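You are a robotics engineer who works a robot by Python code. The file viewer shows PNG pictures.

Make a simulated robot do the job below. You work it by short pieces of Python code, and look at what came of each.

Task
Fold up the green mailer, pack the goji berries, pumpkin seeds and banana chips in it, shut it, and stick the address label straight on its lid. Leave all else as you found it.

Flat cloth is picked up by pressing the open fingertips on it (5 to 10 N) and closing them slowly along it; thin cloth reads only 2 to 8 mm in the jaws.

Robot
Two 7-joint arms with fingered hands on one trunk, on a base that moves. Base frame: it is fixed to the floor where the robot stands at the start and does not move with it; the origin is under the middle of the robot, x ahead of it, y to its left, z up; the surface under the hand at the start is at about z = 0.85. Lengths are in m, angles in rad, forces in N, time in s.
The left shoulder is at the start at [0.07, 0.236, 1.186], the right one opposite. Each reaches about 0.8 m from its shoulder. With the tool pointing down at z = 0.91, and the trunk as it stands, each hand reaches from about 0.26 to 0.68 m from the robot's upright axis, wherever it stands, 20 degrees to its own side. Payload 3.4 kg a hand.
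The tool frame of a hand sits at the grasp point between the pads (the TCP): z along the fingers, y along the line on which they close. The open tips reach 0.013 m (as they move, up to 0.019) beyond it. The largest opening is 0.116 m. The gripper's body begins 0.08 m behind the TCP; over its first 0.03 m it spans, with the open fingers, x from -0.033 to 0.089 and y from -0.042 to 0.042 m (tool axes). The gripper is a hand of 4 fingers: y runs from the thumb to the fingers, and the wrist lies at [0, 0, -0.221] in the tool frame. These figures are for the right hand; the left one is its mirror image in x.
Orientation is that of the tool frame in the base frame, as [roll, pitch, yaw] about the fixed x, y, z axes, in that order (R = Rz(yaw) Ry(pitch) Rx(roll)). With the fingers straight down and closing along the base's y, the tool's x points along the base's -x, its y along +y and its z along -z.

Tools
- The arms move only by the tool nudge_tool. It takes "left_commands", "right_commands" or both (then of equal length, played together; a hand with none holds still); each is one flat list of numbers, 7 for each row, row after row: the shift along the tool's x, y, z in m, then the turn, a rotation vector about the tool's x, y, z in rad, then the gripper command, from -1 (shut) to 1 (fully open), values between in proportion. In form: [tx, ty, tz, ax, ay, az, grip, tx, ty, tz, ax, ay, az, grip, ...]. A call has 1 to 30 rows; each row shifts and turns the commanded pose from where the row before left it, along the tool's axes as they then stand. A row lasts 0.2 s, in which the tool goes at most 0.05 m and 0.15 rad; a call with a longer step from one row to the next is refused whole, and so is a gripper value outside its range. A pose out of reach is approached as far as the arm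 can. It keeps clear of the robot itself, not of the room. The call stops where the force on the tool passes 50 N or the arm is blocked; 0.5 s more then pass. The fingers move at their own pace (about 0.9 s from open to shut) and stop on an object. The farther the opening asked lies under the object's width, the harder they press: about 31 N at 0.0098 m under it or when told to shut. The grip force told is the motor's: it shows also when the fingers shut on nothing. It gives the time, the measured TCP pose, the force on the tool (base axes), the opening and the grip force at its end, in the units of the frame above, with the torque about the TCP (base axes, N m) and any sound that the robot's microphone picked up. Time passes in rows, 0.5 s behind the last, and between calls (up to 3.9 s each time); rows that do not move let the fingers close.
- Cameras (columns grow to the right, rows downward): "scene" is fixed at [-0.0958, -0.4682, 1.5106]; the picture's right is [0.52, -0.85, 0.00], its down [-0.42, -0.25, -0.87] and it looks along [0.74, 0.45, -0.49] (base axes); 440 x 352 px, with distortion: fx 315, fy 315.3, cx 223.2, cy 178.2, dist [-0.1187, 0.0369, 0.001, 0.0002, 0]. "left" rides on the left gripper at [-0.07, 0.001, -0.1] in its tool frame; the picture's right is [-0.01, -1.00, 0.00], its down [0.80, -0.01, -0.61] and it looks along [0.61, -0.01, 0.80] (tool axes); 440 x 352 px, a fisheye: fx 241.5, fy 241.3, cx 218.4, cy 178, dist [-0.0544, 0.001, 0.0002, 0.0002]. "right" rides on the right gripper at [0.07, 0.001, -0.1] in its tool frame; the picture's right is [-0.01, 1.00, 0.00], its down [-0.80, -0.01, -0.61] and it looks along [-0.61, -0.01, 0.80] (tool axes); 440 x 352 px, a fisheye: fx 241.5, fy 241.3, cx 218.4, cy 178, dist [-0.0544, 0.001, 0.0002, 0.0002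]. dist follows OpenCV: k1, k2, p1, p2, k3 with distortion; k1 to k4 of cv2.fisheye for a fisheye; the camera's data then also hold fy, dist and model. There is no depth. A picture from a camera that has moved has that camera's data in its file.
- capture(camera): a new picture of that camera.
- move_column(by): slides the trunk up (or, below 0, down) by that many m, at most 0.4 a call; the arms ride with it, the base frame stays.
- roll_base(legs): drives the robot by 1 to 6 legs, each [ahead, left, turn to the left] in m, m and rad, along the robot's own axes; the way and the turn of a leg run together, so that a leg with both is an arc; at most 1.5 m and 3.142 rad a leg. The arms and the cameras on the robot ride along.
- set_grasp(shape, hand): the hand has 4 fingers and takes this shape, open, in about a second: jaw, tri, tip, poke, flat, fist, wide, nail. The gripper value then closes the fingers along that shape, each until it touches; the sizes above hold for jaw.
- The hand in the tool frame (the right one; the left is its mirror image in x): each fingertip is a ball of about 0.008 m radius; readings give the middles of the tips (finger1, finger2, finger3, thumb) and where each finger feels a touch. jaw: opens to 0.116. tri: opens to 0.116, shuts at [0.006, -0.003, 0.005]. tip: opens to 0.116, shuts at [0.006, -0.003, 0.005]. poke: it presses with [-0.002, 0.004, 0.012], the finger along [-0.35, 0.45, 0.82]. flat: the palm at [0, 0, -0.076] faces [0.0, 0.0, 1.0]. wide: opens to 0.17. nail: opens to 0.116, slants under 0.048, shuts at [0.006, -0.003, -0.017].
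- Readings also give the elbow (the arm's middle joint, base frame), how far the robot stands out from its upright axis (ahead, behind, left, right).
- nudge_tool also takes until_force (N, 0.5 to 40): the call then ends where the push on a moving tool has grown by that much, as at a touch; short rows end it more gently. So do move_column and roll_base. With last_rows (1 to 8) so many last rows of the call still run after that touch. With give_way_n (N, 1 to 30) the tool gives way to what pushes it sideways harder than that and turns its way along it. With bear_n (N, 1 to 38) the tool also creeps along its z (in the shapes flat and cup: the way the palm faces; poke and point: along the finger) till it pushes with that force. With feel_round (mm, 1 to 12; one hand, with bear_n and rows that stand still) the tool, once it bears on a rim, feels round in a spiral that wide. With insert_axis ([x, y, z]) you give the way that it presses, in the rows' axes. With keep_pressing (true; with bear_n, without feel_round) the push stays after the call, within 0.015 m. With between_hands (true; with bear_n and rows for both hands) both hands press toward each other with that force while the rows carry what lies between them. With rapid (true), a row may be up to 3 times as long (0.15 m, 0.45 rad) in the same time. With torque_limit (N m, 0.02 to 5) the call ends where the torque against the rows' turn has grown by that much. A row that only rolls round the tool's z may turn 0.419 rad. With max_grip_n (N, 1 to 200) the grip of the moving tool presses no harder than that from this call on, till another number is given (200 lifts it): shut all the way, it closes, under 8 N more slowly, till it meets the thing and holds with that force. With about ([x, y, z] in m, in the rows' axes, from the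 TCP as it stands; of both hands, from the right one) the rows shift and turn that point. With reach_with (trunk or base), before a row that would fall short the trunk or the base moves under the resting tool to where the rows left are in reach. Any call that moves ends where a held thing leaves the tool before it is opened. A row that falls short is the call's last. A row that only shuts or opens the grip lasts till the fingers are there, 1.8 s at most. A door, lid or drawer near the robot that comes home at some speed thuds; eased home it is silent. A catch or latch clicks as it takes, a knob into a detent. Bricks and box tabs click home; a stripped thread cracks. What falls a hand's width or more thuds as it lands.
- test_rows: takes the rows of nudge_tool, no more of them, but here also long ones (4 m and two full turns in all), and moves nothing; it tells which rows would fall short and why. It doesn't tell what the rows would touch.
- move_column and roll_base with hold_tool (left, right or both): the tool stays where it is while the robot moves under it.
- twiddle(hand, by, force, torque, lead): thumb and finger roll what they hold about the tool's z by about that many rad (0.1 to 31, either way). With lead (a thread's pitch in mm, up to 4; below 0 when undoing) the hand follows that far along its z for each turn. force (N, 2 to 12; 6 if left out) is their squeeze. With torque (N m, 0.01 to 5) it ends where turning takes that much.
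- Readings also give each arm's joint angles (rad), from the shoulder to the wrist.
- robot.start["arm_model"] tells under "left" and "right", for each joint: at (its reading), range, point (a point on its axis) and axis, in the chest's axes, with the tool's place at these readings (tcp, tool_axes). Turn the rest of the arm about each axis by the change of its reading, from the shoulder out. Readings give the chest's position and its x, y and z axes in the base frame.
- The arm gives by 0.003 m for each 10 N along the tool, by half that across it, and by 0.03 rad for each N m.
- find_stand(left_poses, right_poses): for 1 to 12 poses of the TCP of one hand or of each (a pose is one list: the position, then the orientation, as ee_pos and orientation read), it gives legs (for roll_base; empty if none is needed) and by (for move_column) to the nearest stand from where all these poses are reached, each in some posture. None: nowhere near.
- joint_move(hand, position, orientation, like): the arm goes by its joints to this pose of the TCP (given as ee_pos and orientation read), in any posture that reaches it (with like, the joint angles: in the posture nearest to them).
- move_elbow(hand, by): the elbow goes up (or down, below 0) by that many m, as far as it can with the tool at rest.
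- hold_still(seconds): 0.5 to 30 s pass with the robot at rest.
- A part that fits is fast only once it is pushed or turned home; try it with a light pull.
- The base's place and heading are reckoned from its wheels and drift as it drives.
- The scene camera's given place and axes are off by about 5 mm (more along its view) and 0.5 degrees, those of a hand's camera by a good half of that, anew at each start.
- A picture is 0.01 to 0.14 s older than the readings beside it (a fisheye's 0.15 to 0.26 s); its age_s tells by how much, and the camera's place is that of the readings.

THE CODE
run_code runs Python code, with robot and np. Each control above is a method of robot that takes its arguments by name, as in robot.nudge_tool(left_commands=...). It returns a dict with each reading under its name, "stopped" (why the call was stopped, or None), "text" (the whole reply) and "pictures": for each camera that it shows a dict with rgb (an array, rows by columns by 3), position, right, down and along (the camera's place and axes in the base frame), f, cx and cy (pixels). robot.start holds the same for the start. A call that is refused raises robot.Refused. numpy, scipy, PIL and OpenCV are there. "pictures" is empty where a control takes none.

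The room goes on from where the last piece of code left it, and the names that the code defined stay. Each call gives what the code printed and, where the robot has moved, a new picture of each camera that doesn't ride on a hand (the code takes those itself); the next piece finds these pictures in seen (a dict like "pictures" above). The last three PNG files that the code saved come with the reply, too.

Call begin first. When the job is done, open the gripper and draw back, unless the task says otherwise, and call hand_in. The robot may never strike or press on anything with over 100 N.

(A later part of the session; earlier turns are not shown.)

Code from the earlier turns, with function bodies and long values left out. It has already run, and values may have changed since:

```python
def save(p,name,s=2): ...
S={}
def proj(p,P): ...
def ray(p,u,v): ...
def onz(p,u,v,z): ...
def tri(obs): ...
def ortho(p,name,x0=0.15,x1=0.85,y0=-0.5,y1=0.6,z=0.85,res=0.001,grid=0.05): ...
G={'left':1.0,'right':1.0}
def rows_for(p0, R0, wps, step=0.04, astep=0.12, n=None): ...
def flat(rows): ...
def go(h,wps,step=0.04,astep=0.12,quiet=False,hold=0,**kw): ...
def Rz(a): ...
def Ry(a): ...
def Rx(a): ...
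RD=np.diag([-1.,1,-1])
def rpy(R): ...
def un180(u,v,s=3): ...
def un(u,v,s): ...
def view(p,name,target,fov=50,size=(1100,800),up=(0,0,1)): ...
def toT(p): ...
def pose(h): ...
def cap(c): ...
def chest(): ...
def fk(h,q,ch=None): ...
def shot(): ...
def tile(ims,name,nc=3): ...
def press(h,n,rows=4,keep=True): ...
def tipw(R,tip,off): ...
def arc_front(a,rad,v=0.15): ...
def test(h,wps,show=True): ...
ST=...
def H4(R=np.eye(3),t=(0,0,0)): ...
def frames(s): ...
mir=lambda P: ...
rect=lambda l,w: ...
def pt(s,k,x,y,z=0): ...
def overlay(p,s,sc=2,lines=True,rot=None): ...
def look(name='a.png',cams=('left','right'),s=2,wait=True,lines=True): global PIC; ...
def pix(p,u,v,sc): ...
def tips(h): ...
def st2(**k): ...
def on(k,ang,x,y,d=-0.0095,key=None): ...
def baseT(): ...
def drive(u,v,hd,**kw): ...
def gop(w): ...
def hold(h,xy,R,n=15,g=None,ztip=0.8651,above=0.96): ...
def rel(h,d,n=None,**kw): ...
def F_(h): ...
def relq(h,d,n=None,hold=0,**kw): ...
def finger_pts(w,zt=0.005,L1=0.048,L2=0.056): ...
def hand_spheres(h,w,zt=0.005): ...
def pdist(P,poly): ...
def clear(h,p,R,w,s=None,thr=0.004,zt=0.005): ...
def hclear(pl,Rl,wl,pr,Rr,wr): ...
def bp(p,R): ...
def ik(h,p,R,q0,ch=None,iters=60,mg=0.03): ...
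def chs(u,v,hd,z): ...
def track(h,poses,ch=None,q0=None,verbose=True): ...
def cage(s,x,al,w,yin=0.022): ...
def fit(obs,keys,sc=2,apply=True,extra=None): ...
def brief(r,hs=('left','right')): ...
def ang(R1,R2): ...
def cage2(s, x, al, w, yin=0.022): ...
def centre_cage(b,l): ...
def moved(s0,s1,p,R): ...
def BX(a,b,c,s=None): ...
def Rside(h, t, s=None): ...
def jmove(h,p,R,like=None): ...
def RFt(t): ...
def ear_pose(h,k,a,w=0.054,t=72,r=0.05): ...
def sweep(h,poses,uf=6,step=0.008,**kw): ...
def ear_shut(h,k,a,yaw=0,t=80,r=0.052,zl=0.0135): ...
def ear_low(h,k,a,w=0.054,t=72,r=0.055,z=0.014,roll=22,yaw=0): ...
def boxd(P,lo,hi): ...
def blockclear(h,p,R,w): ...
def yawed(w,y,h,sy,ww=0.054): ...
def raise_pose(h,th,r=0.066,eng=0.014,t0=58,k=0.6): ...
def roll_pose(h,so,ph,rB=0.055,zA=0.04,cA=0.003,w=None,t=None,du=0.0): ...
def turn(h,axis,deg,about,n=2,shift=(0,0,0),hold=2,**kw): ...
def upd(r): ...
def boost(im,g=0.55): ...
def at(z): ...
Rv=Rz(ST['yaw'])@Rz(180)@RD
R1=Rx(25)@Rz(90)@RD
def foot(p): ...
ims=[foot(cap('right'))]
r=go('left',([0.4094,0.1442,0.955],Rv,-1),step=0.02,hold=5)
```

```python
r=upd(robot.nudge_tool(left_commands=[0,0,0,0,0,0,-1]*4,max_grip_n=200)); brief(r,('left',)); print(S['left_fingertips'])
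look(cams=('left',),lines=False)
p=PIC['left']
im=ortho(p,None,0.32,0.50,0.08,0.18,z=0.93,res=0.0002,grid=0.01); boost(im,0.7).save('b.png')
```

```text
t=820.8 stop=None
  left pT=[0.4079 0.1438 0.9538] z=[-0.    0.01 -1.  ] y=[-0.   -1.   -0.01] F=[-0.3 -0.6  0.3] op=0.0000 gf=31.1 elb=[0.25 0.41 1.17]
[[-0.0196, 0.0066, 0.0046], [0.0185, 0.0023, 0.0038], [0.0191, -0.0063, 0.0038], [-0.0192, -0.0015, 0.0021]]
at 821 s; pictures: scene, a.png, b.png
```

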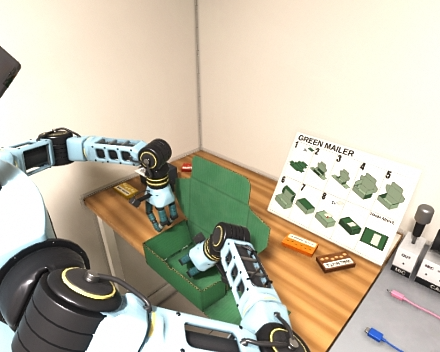

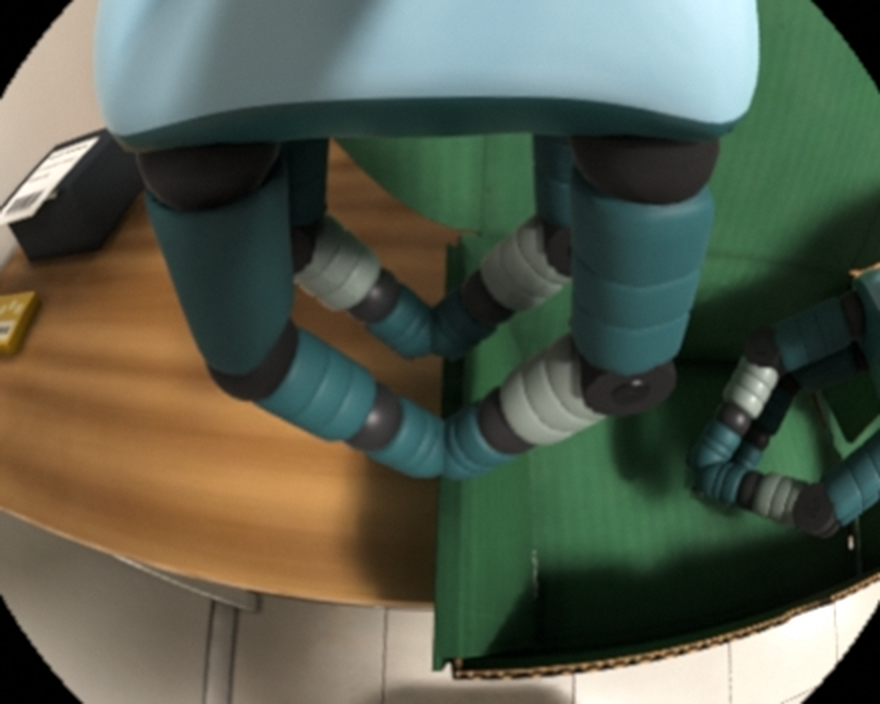

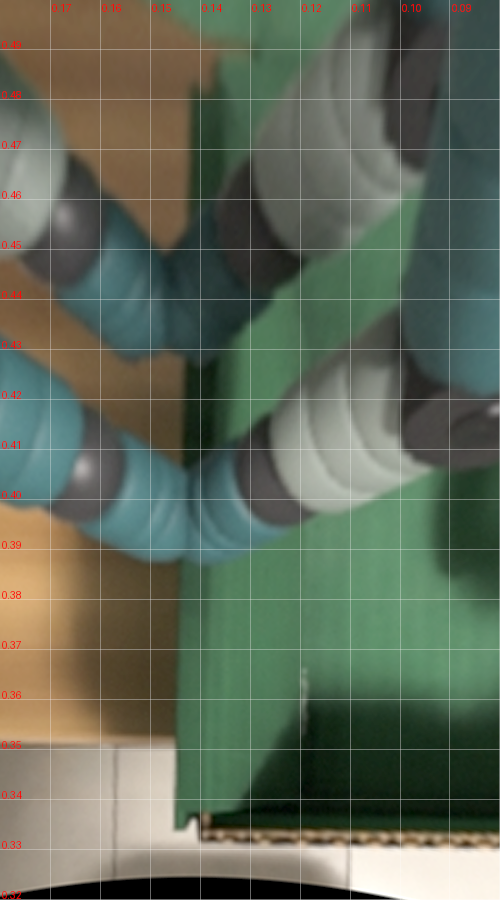

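```python
ST.update(u=0.4085,v=0.019,yaw=-1.1)
Rv=Rz(ST['yaw'])@Rz(180)@RD
r=go('left',([0.408,0.1365,0.950],Rv),step=0.005,quiet=True)
r=go('left',([0.408,0.1365,0.935],Rv),step=0.002,until_force=3); 
press('left',8)
Rp=Rz(ST['yaw'])@Rx(40)@Rz(90)@RD
r=go('right',(BX(0,0.06,0.030),Rp),step=0.01,quiet=True)
r=go('right',(BX(0,0.082,0.030),Rp),step=0.003,until_force=8,hold=2); brief(r,('left',))
look(cams=('left','right'),lines=False)
```

```text
t=823.6 stop=stopped in row 5 (left hand): the force on the tool changed by as much as w
  left pT=[0.4081 0.1335 0.9448] z=[-0. -0. -1.] y=[-0.02 -1.    0.  ] F=[ 0.2 -0.9  0.4] op=0.0000 gf=18.9 elb=[0.26 0.4  1.16]
t=825.2 stop=None
  left pT=[0.4086 0.1326 0.9447] z=[-0. -0. -1.] y=[-0.02 -1.    0.  ] F=[1.  0.1 6.4] op=0.0000 gf=4.9 elb=[0.26 0.4  1.16]
t=829.8 stop=None
  right pT=[0.4106 0.0976 0.8819] z=[ 0.01  0.65 -0.76] y=[-1.    0.02  0.  ] F=[ 0.5 -0.2 -0.1] op=0.0000 gf=31.5 elb=[ 0.24 -0.3   1.06]
t=829.8 stop=None
  left pT=[0.4093 0.1331 0.9443] z=[-0. -0. -1.] y=[-0.02 -1.    0.  ] F=[ 1.1 -2.2  7.3] op=0.0000 gf=10.2 elb=[0.26 0.4  1.16]
at 830 s; pictures: scene, a.png, b.png
```

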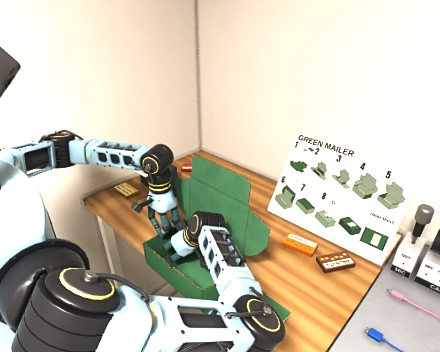

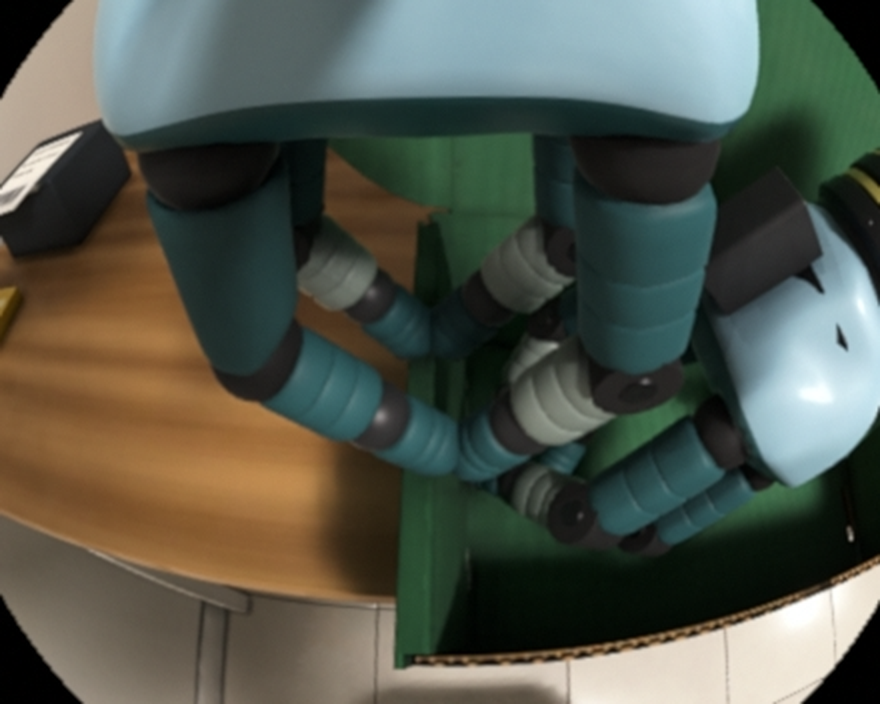

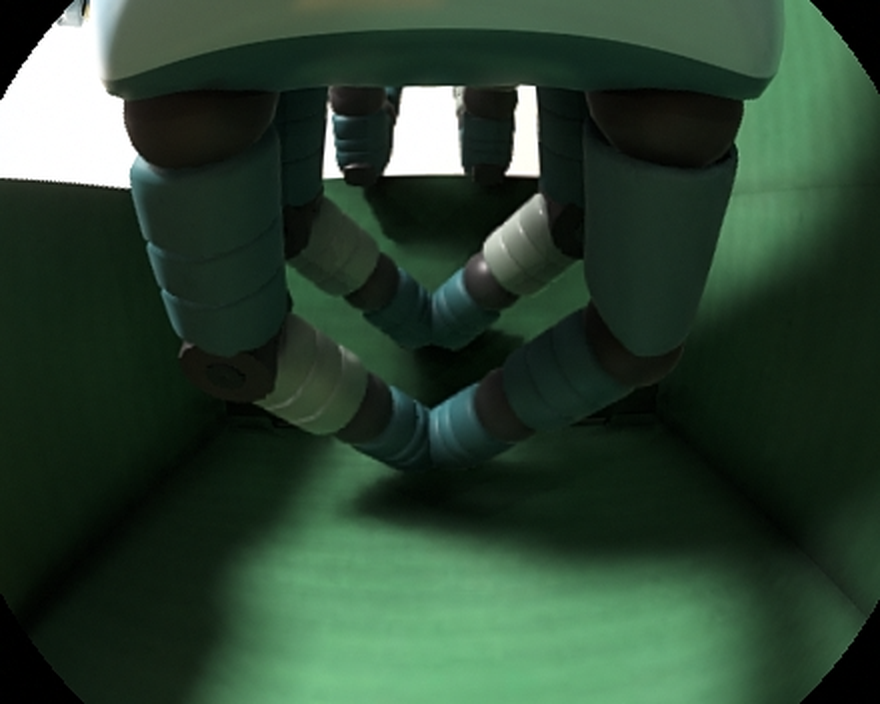

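```python
def goto(h,p,R=None,tol=0.0008,n=3,**kw):
    for i in range(n):
        r=go(h,(p,R),quiet=True,hold=1,**kw)
        if r['stopped'] or np.linalg.norm(pose(h)[0]-np.array(p))<tol: break
    return r
r=goto('left',[0.408,0.1372,0.950],Rv,step=0.005); brief(r,('left',))
r=relq('left',[0,0,-0.012],n=6,until_force=3); brief(r,('left',))
press('left',15,rows=6); print(S['left_fingertips'])
look(cams=('left',),lines=False)
```

```text
t=833.6 stop=None
  left pT=[0.4074 0.1386 0.9492] z=[ 0.  0. -1.] y=[-0.02 -1.   -0.  ] F=[0.  0.4 0.1] op=0.0000 gf=31.0 elb=[0.26 0.41 1.17]
t=835.4 stop=stopped in row 6 (left hand): the force on the tool changed by as much as w
  left pT=[0.4064 0.1374 0.9432] z=[ 0.  0. -1.] y=[-0.02 -1.   -0.  ] F=[0.7 0.1 0.4] op=0.0000 gf=29.7 elb=[0.26 0.4  1.16]
t=837.3 stop=None
  left pT=[0.4073 0.1372 0.9422] z=[ 0.  0. -1.] y=[-0.02 -1.   -0.  ] F=[ 0.2 -0.4 14.1] op=0.0000 gf=4.6 elb=[0.26 0.4  1.16]
[[-0.0194, 0.0113, 0.0062], [0.0187, 0.0043, 0.0047], [0.0194, -0.0074, 0.0043], [-0.0193, 0.001, 0.002]]
at 838 s; pictures: scene, a.png
```

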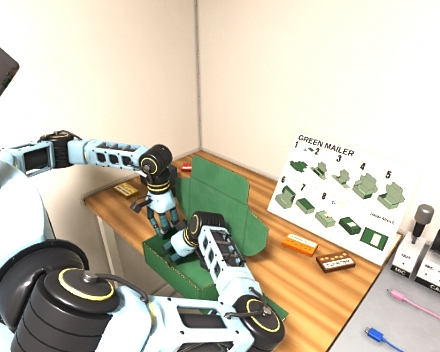

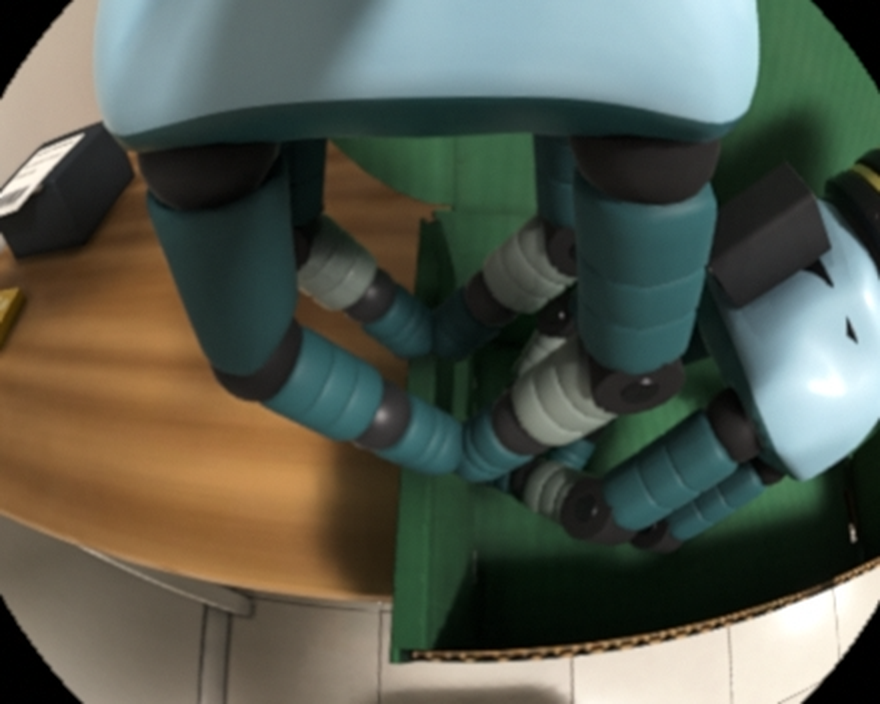

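```python
ST.update(v=0.0235)
press('left',34,rows=8); print(S['left_fingertips'])
for i in range(6):
    r=relq('right',[0,0.003,0],n=2,hold=1,until_force=15)
    print(np.round(pose('right')[0],4),F_('right').round(1),np.round(pose('left')[0],4),F_('left').round(1),r['stopped'] and r['stopped'][:60])
    if F_('right')[1]<-14 or r['stopped']: break
look(cams=('left','right'),lines=False)
```

```text
t=839.7 stop=None
  left pT=[0.4067 0.138  0.9405] z=[ 0.01  0.   -1.  ] y=[-0.02 -1.   -0.  ] F=[-0.6  1.8 33.8] op=0.0000 gf=5.4 elb=[0.25 0.4  1.16]
  | left_touch: [-, -, [0.0163, -0.0044, 0.0103], [-0.0189, 0.0014, 0.0069]]
[[-0.0193, 0.0128, 0.0053], [0.019, 0.0051, 0.005], [0.0193, -0.0064, 0.0036], [-0.0198, 0.0035, 0.0021]]
[0.411  0.1022 0.8809] [-0.2 -0.1  0.6] [0.4067 0.138  0.9405] [ 0.1  1.8 32.5] None
[0.4118 0.103  0.88  ] [-1.  -3.  -0.2] [0.4067 0.1379 0.9405] [ 0.1  1.8 33.2] None
[0.4117 0.1032 0.8801] [ 1.3 -6.3 -1.2] [0.4067 0.1377 0.9404] [-1.3  4.3 32.3] None
[0.4124 0.1044 0.8805] [ -0.8 -10.3  -0.8] [0.4077 0.135  0.9414] [ 0.1  4.  31.7] None
[0.4114 0.107  0.8805] [-0.5 -9.7 -3.1] [0.4077 0.135  0.9413] [-0.5  4.1 32.4] None
[0.4119 0.1095 0.8812] [ -0.2 -11.9   0.9] [0.4077 0.1351 0.941 ] [-1.4  4.8 32.5] None
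at 847 s; pictures: scene, a.png, b.png
```

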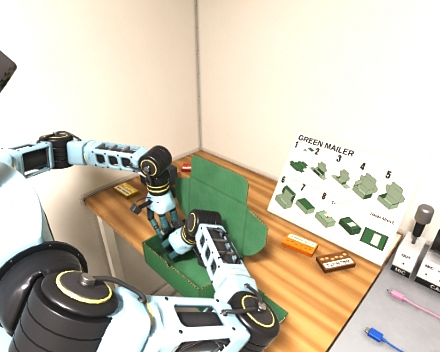

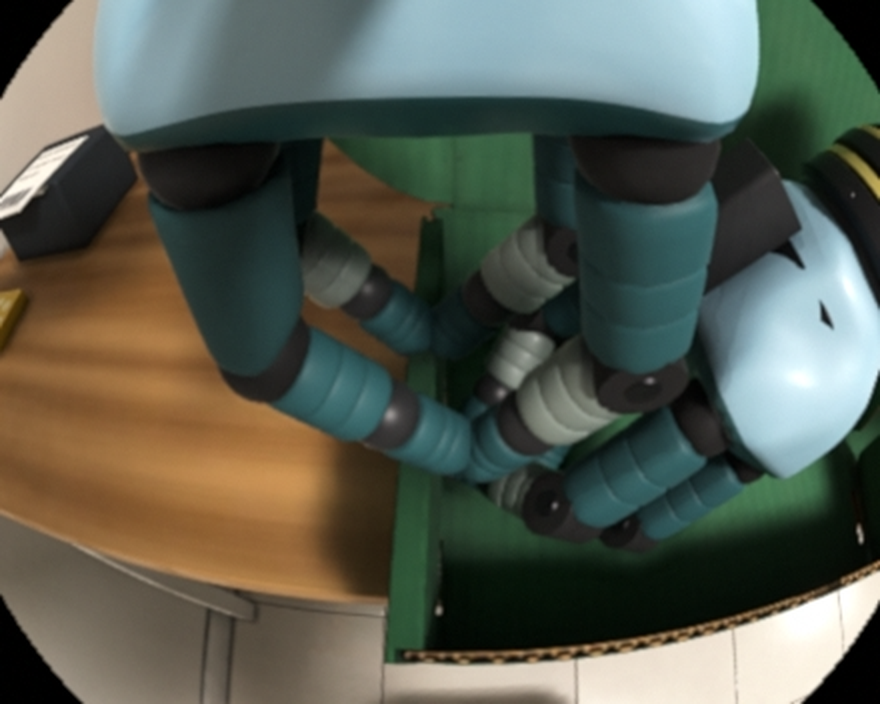

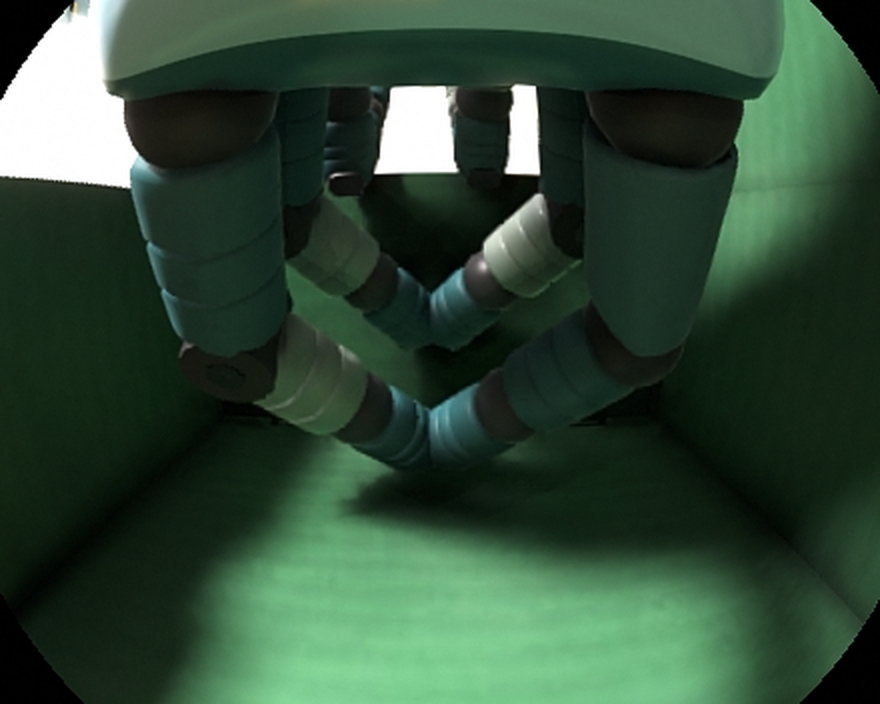

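```python
ims=[boost(view(PIC['left'],None,BX(-0.045,0.114,0.003),fov=22,size=(700,700),up=(1,0,0)),0.5),boost(view(PIC['right'],None,BX(0,0.114,0.01),fov=70,size=(1400,500)),0.4)]
ims[0].save('a.png'); ims[1].save('b.png'); print(PIC['left']['position'],PIC['right']['position'])
```

```text
[0.3362 0.1367 1.0381] [ 0.4092 -0.0092  0.9116]
at 847 s; pictures: a.png, b.png
```

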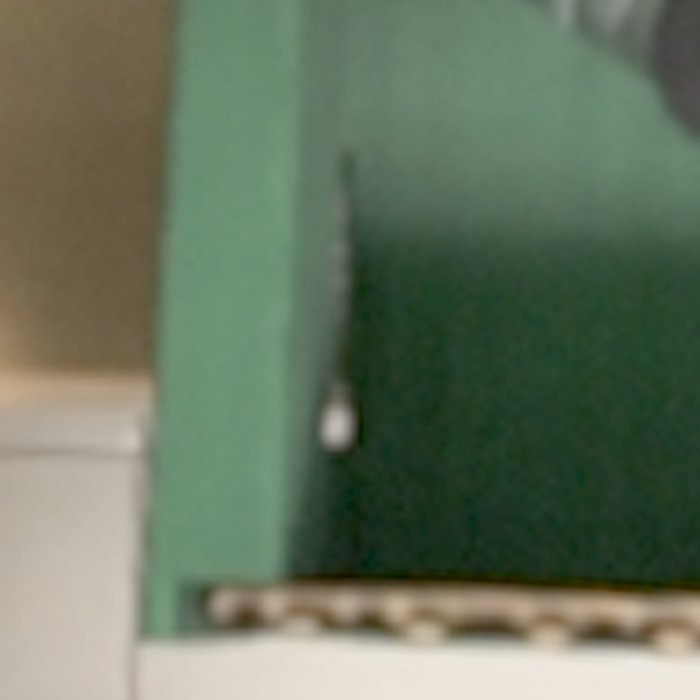

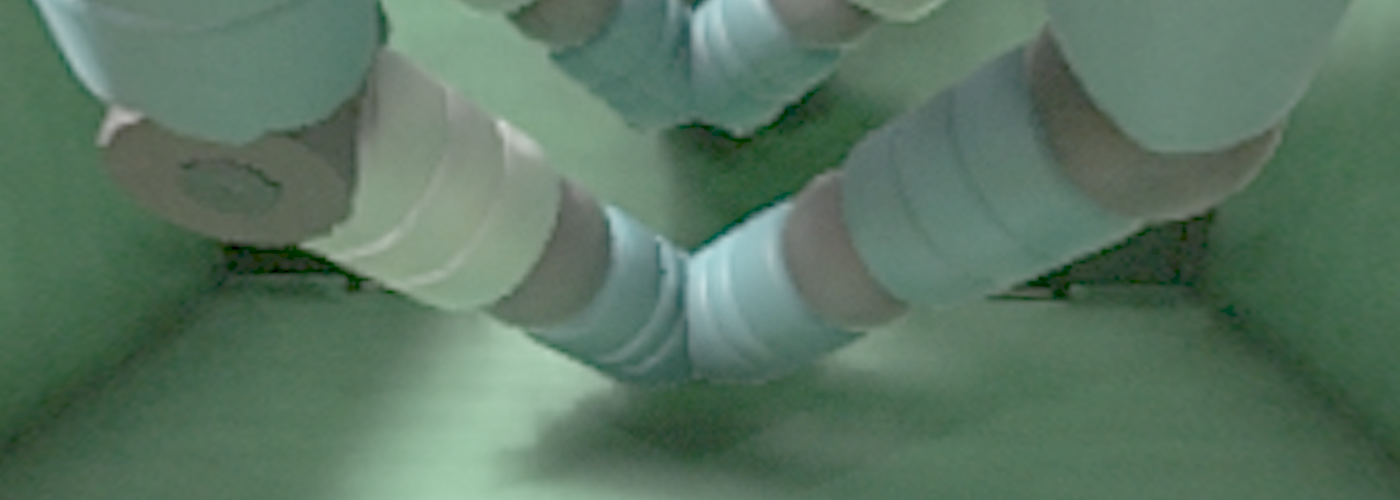

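```python
r=relq('right',[0,-0.002,0],n=1,hold=1); print(F_('right').round(1))
p,R=pose('left'); ax=R.T@np.array([0,-1,0])*np.radians(1.5)
r=upd(robot.nudge_tool(left_commands=[0,0,0,*ax,-1]*4+[0,0,0,0,0,0,-1]*6,bear_n=38,keep_pressing=True,about=[-0.019,0.001,0.009])); brief(r); print(S['left_fingertips'])
look(cams=('left','right'),lines=False)
boost(view(PIC['right'],None,BX(0,0.114,0.01),fov=70,size=(1400,500)),0.4).save('b.png')
```

```text
[-0.4 -9.   0.8]
t=850.0 stop=None
  left pT=[0.4056 0.137  0.9383] z=[ 0.11  0.01 -0.99] y=[-0.02 -1.   -0.01] F=[-0.2  6.  37.9] op=0.0000 gf=30.6 elb=[0.25 0.41 1.16]
  right pT=[0.4119 0.1092 0.881 ] z=[ 0.02  0.65 -0.76] y=[-1.    0.02 -0.  ] F=[-0.1 -9.6  0.9] op=0.0000 gf=31.1 elb=[ 0.25 -0.29  1.06]
  | left_touch: [-, [0.0212, -0.0003, 0.0087], [0.015, -0.0068, 0.0096], -]
[[-0.0184, 0.0119, 0.0058], [0.0193, 0.0016, 0.0042], [0.0193, -0.0065, 0.0022], [-0.0179, 0.0053, -0.0008]]
at 850 s; pictures: scene, a.png, b.png
```

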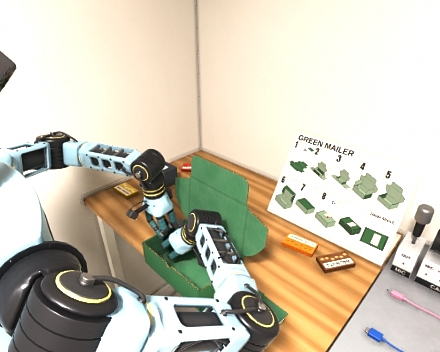

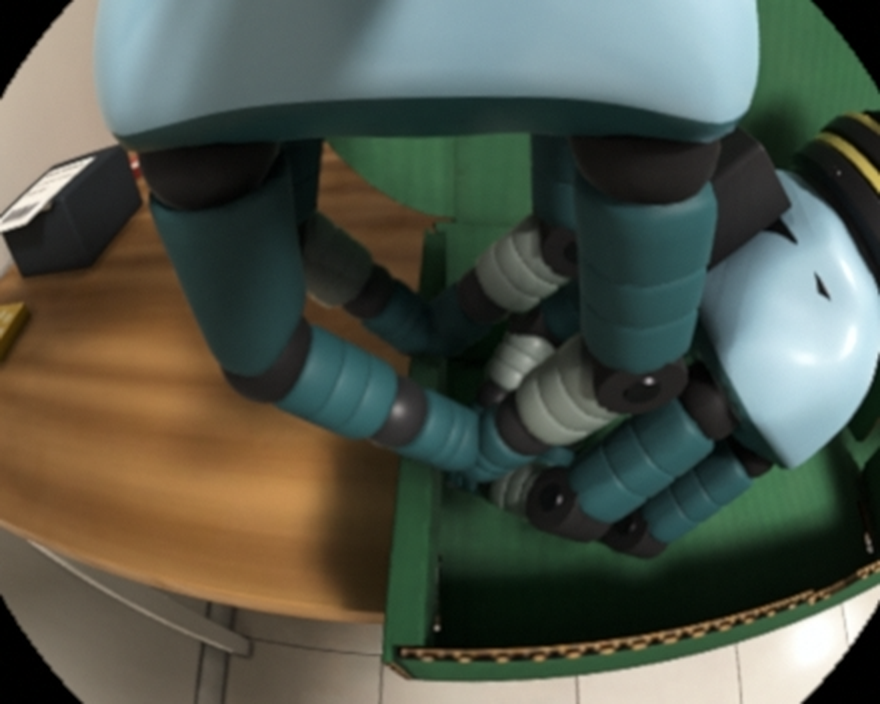

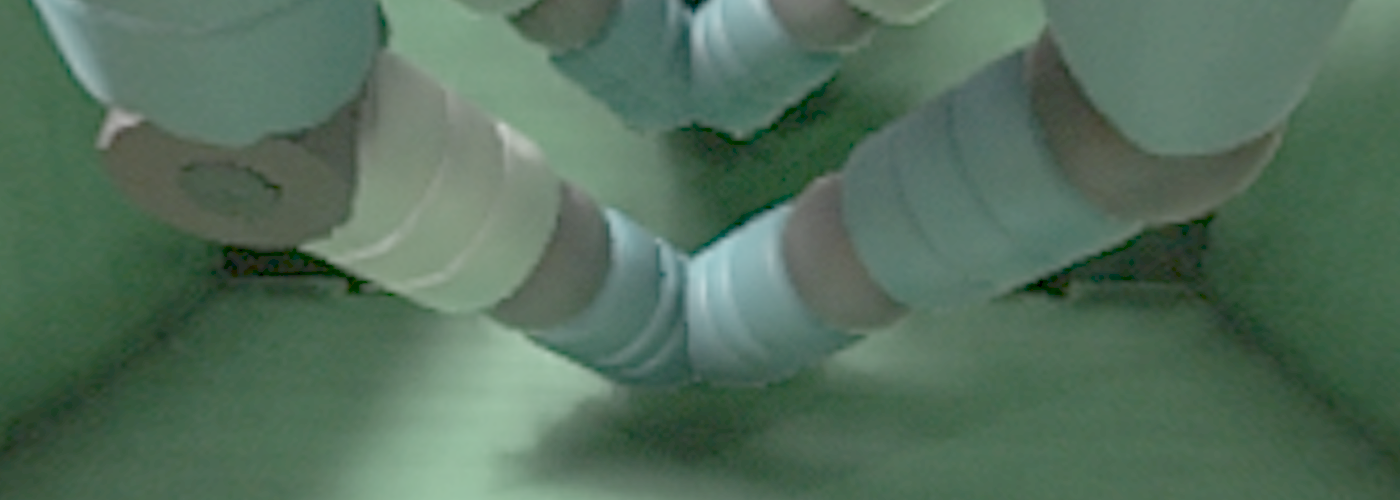

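```python
r=relq('right',[0,-0.03,0.008],n=4,hold=1); print(F_('right').round(1))
G['right']=gop(0.1); 
def foot(p): return boost(view(p,None,BX(0.0,0.114,0.008),fov=62,size=(1400,260)),0.45)
G['right']=gop(0.075); r=relq('right',[0,0,0],n=1,hold=4); brief(r)
ims=[foot(cap('right'))]
press('left',10,rows=8); ims.append(foot(cap('right')))
r=relq('left',[0,0,0.015],n=5,hold=2); brief(r,('left',)); ims.append(foot(cap('right')))
upd(robot.hold_still(seconds=3)); ims.append(foot(cap('right')))
tile(ims,'b.png',1); look(cams=('left',),lines=False)
```

```text
[-0.1  1.  -0.4]
t=854.6 stop=None
  left pT=[0.4055 0.137  0.9383] z=[ 0.12  0.   -0.99] y=[-0.02 -1.   -0.01] F=[-0.6  1.4 39.7] op=0.0000 gf=31.0 elb=[0.25 0.41 1.16]
  right pT=[0.4103 0.0835 0.8889] z=[ 0.01  0.65 -0.76] y=[-1.    0.02 -0.  ] F=[ 0.6 -0.5 -0.3] op=0.0742 gf=0.1 elb=[ 0.24 -0.31  1.07]
  | left_touch: [-, [0.0216, 0.0002, 0.0092], [0.0146, -0.006, 0.0094], -]
t=856.4 stop=None
  left pT=[0.4068 0.137  0.9384] z=[ 0.11  0.   -0.99] y=[-0.01 -1.   -0.  ] F=[ 2.8 -1.5 10.7] op=0.0000 gf=30.5 elb=[0.25 0.41 1.16]
  | left_touch: [-, [0.0209, 0.0008, 0.008], [0.016, -0.0043, 0.0097], -]
t=857.9 stop=None
  left pT=[0.4038 0.1395 0.9484] z=[ 0.1   0.   -0.99] y=[-0.02 -1.   -0.  ] F=[-0.1 -0.5 -0.2] op=0.0000 gf=31.1 elb=[0.25 0.41 1.17]
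  | left_touch: [-, -, [0.0166, -0.005, 0.0103], -]
at 861 s; pictures: scene, b.png, a.png
```

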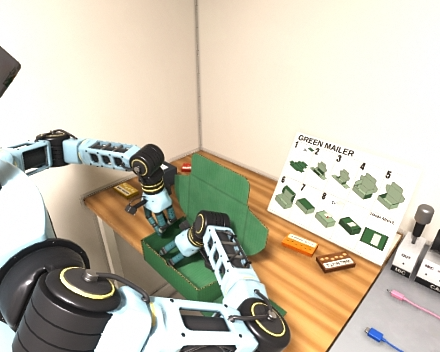

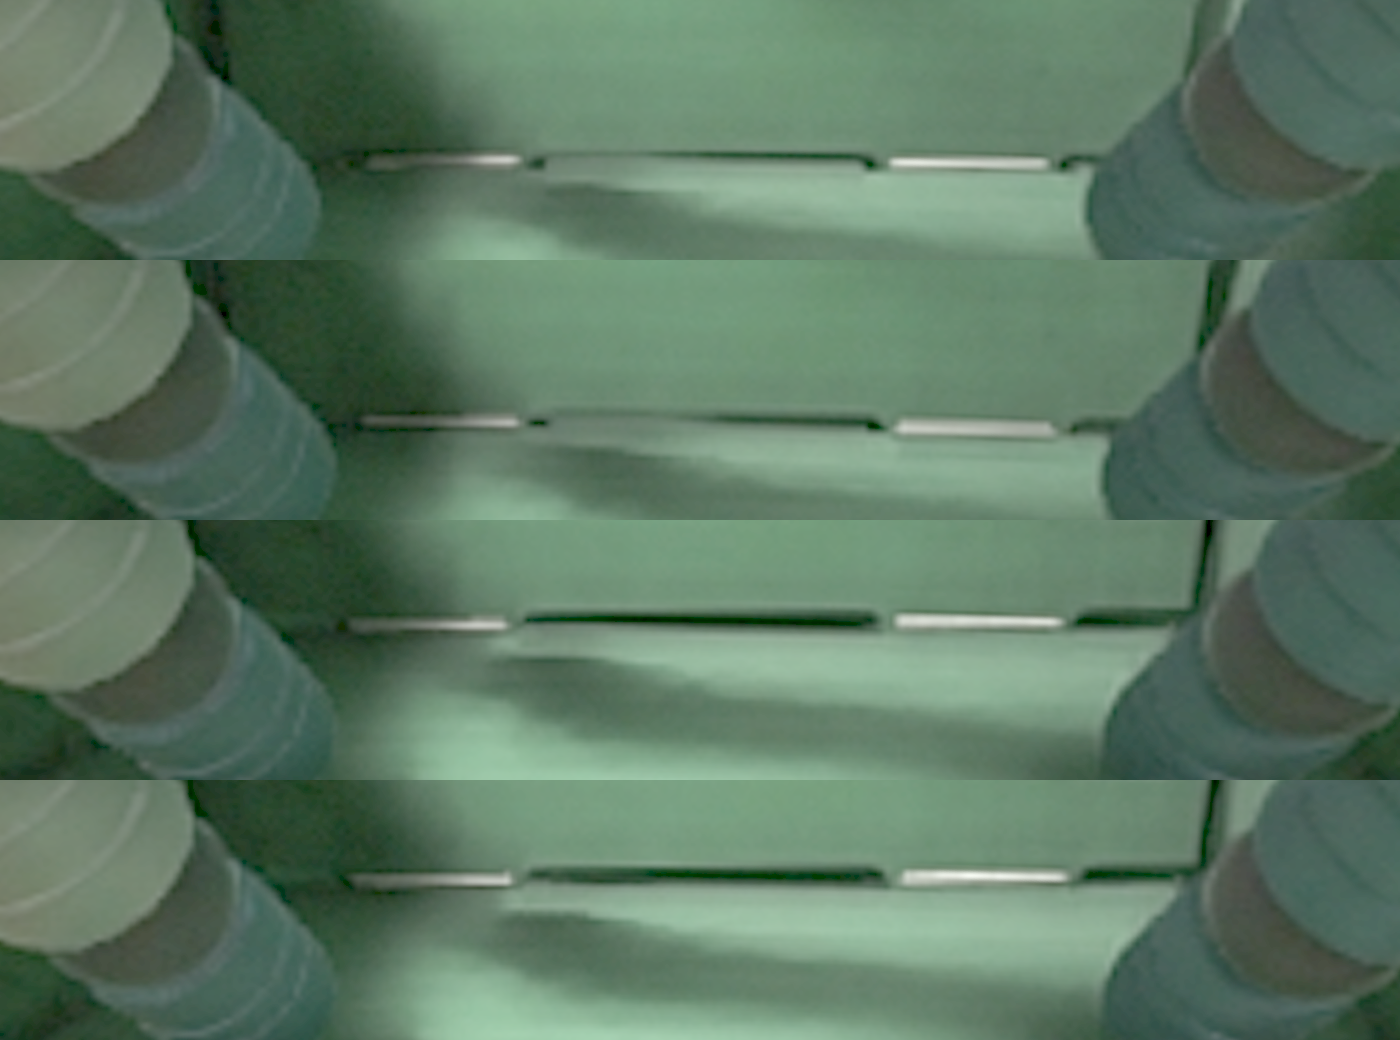

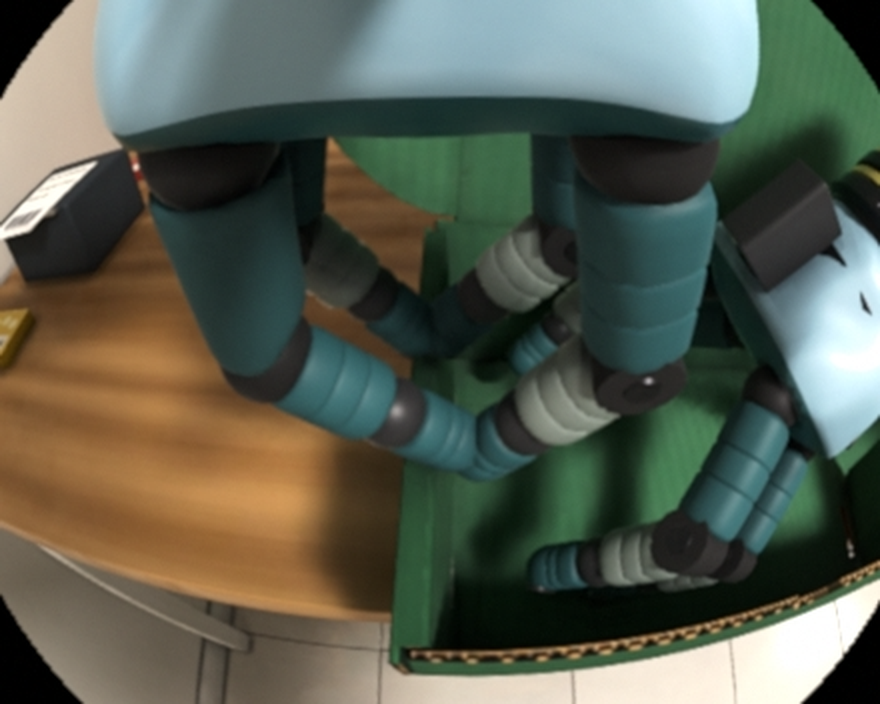

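```python
r=relq('left',[0,0,-0.009],n=5,until_force=2); brief(r,('left',))
G['left']=gop(0.04); r=relq('left',[0,0,0],n=1,hold=3); brief(r,('left',))
r=go('left',([0.408,0.155,0.975],Rv),step=0.01,quiet=True)
r=upd(robot.set_grasp(shape='flat',hand='left')); G['left']=1; brief(r,('left',)); print(S['left_fingertips'])
look(cams=('left','right'),lines=False)
```

```text
t=862.8 stop=None
  left pT=[0.4055 0.1384 0.9413] z=[ 0.1   0.   -0.99] y=[-0.02 -1.   -0.  ] F=[-0.3 -0.5 -0.2] op=0.0000 gf=30.6 elb=[0.25 0.41 1.16]
t=865.1 stop=None
  left pT=[0.405  0.1382 0.9411] z=[ 0.1   0.   -0.99] y=[-0.02 -1.   -0.  ] F=[-1.2 -1.9  6.4] op=0.0351 gf=1.1 elb=[0.25 0.41 1.16]
  | left_touch: [-, -, [0.014, -0.0282, 0.0131], [-0.0174, -0.0268, 0.0099]]
t=867.4 stop=None
  left pT=[0.4077 0.155  0.9731] z=[-0. -0. -1.] y=[-0.02 -1.    0.  ] F=[-1.  -0.  -0.3] op=0.0000 gf=0.1 elb=[0.25 0.42 1.17]
[[-0.0188, 0.0297, 0.0149], [0.0199, 0.0131, 0.0145], [0.0191, -0.0131, 0.0126], [-0.0188, 0.0189, 0.0027]]
at 868 s; pictures: scene, a.png, b.png
```

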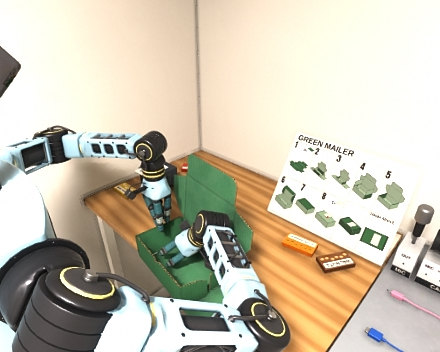

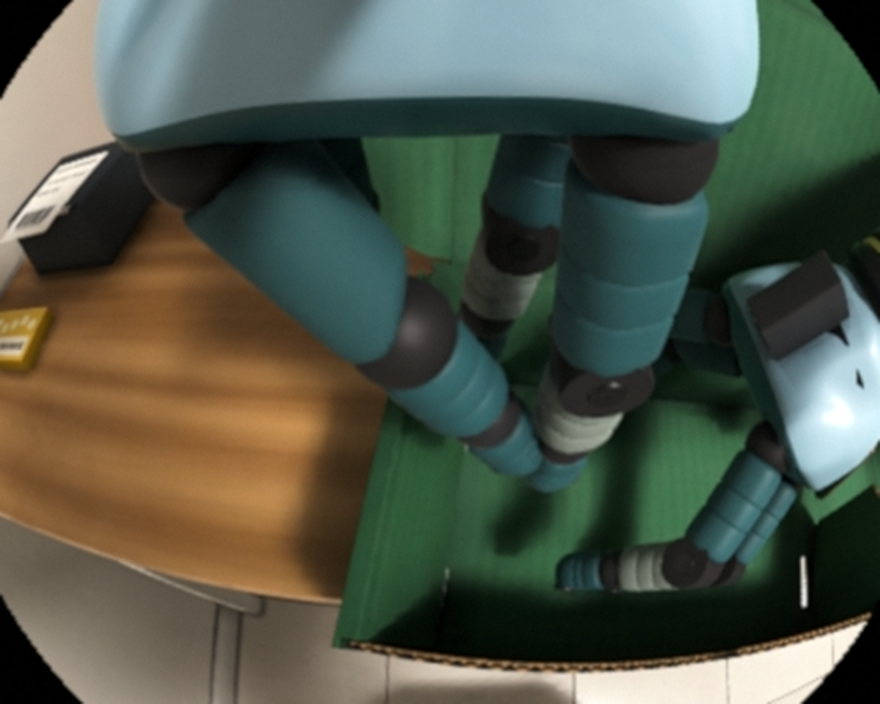

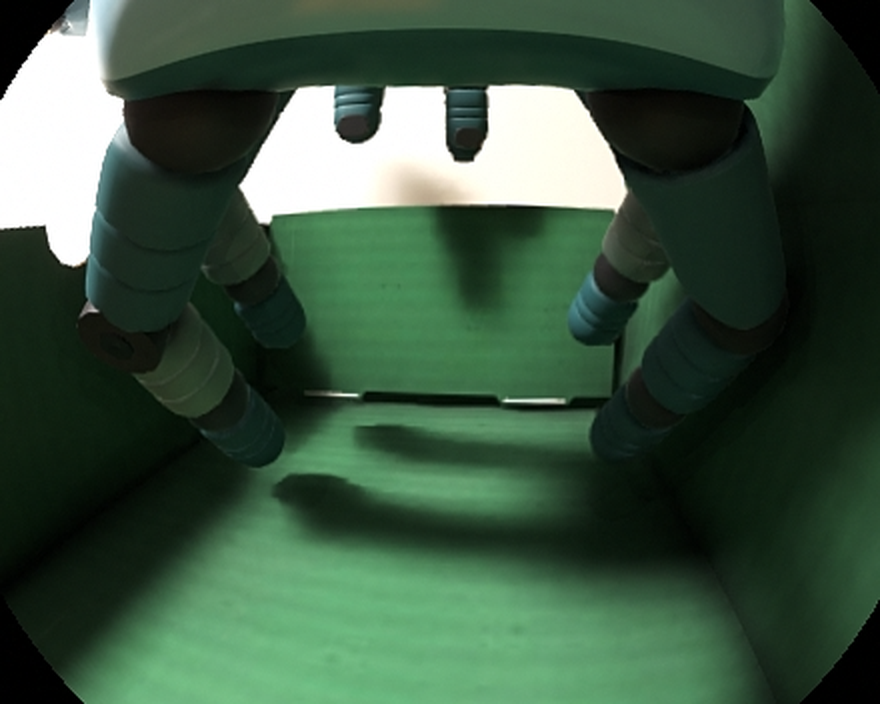

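```python
obs=[(PIC['left'],'F',0.0775,-0.1195,350,645),(PIC['left'],'base',-0.056,-0.114,805,606),(PIC['left'],'base',-0.024,-0.114,803,556),
(PIC['right'],'iL',0,0.074,273,216),(PIC['right'],'iL',0,-0.074,614,211),(PIC['right'],'iL',0.0755,-0.074,612,397),(PIC['left'],'iL',0.0785,0.028,446,568),(PIC['left'],'sL',0.0775,0.076,334,648)]
s=fit(obs,['u','v','yaw','sL','iL','F'],2); print(s)
```

```text
{'u': 0.3948, 'v': 0.0541, 'yaw': -8.7553, 'sL': 88.1059, 'iL': 167.0974, 'F': 91.8961} [ 1.5  0.3 -2.4 -0.1 -2.4  0.2  0.7 -2.6  2.5 -2.1  0.1 -1.1 -0.4  2.9 -0.1  0.5]
None
at 868 s; pictures: none, as the robot has not moved
```

```python
f1=np.array([-0.0188,0.0297,0.0149]); f2=np.array([0.0199,0.0131,0.0145]); fm=(f1+f2)/2
a=np.degrees(np.arctan2(f1[1]-f2[1],f2[0]-f1[0])); print(a)
def Rflat(): return Rz(ST['yaw']-a)@Rz(180)@RD
R=Rflat(); print(R@(f2-f1), Rz(ST['yaw'])[:,0])
edge=lambda y=0: pt(ST,'iL',0,y,0)
print(edge(), Rz(-ST['yaw'])@(edge()-BX(0,0,0)))
pl=edge()+[0,0,0.025]-R@fm
test('left',[(pl,R)]); print(S['left_joint angles'], robot.start['arm_model']['left'][-1] if isinstance(robot.start['arm_model']['left'],list) else robot.start['arm_model']['left'].keys())
print(track('left',[(pl,R)]) if False else '')
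```

```text
23.2164563626211
[ 0.0416 -0.0064  0.0004] [ 0.9883 -0.1522 -0.    ]
[0.4125 0.1689 0.93  ] [0.     0.1161 0.08  ]
every row is in reach
[1.337, 0.728, -1.372, 1.881, -1.724, 1.66, 2.683] dict_keys(['at', 'range', 'point', 'axis', 'slides', 'tcp', 'tool_axes'])
at 868 s; pictures: scene
```

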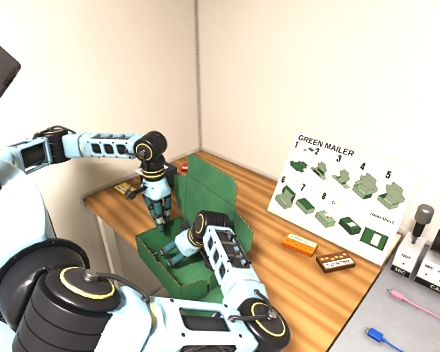

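```python
Rp=Rz(ST['yaw'])@Rx(40)@Rz(90)@RD
r=go('right',(BX(0,0.045,0.036),Rp),step=0.008,astep=0.03,quiet=True)
r=go('left',(pl,R),step=0.015,astep=0.08,quiet=True); r=goto('left',pl,R); brief(r)
print(S['left_joint angles'])
look(cams=('left','right'),lines=True)
p,Rm=pose('left'); print([np.round(p+Rm@np.array(t),4) for t in S['left_fingertips'][:2]])
```

```text
t=875.0 stop=None
  left pT=[0.4237 0.1878 0.9711] z=[ 0.  0. -1.] y=[-0.53 -0.85 -0.  ] F=[0.5 0.1 0.5] op=0.0000 gf=0.1 elb=[0.24 0.43 1.18]
  right pT=[0.4012 0.0985 0.8848] z=[ 0.1   0.64 -0.76] y=[-0.99  0.15 -0.  ] F=[-0.5 -0.4 -0.1] op=0.0741 gf=0.1 elb=[ 0.23 -0.31  1.06]
[1.347, 0.792, -1.381, 1.843, -1.721, 1.644, 2.044]
[array([0.3898, 0.17  , 0.9557]), array([0.4338, 0.1694, 0.9584])]
at 876 s; pictures: scene, a.png, b.png
```

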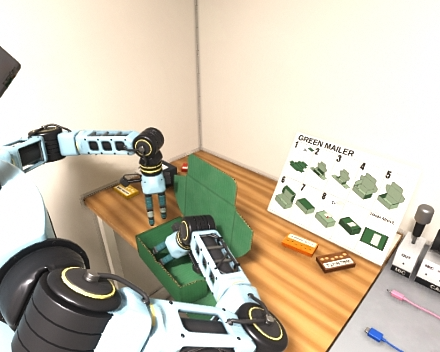

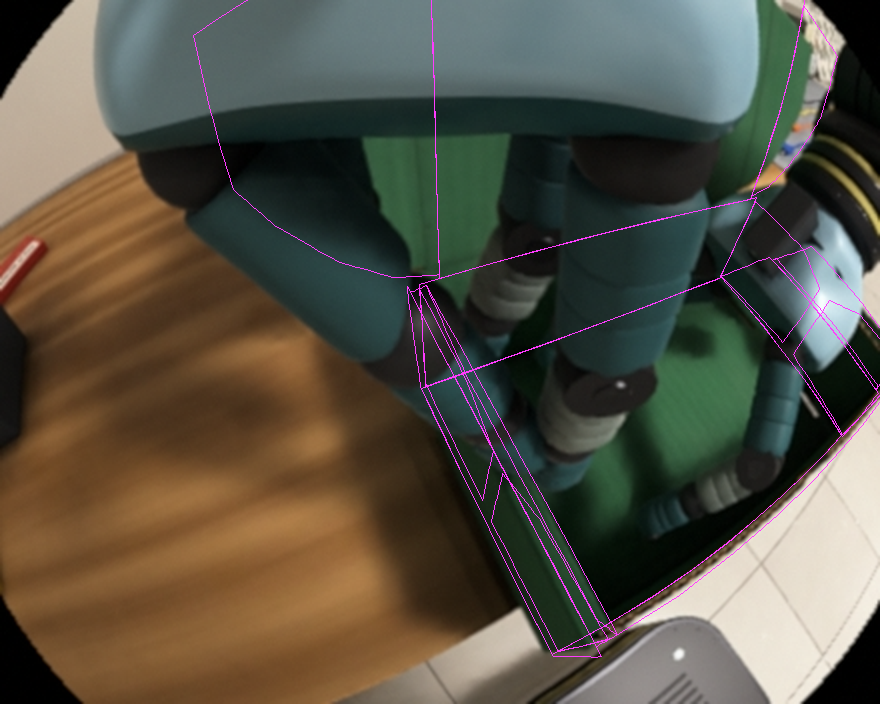

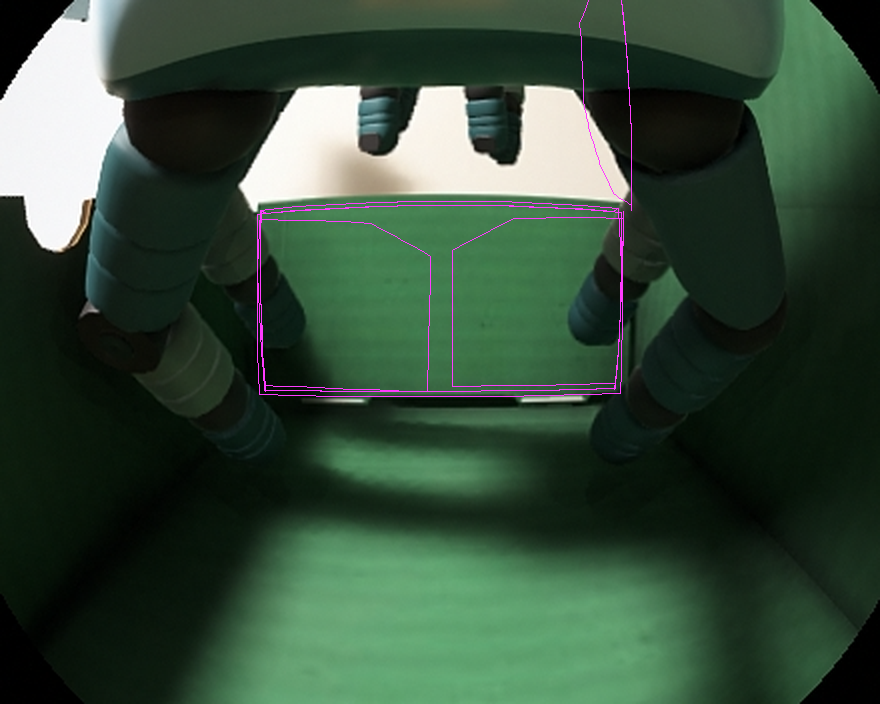

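```python
print(S['left_fingertips'])
f1,f2=[np.array(t) for t in S['left_fingertips'][:2]]; fm=(f1+f2)/2
a=np.degrees(np.arctan2(f1[1]-f2[1],f2[0]-f1[0])); b=np.degrees(np.arctan2(f1[2]-f2[2],np.linalg.norm((f2-f1)[:2]))); print(a,b)
Rl=Rz(ST['yaw'])@Ry(b)@Rz(-a)@Rz(180)@RD; print(Rl@(f2-f1))
pl=edge()+[0,0.001,0.015]-Rl@fm
r=goto('left',pl,Rl,step=0.005,astep=0.05); brief(r,('left',))
look(cams=('left','right'),lines=False)
p,Rm=pose('left'); print([np.round(p+Rm@np.array(t),4) for t in S['left_fingertips']])
boost(ortho(PIC['left'],None,0.32,0.44,0.14,0.21,z=0.932,res=0.00015,grid=0.01),0.6).save('c.png')
```

```text
[[-0.0193, 0.0331, 0.0153], [0.0183, 0.0103, 0.0126], [0.0196, -0.0116, 0.0133], [-0.0192, 0.0223, 0.0006]]
31.23190954851698 3.513647418741285
[ 0.0435 -0.0067  0.    ]
t=878.6 stop=None
  left pT=[0.427  0.1883 0.9576] z=[-0.06  0.01 -1.  ] y=[-0.64 -0.77  0.03] F=[ 0.2  0.1 -0.5] op=0.0000 gf=0.1 elb=[0.25 0.42 1.17]
[array([0.3901, 0.1753, 0.9442]), array([0.4337, 0.1687, 0.9443]), array([0.4487, 0.1846, 0.9429]), array([0.398 , 0.1834, 0.9585])]
at 879 s; pictures: scene, a.png, b.png, c.png
```

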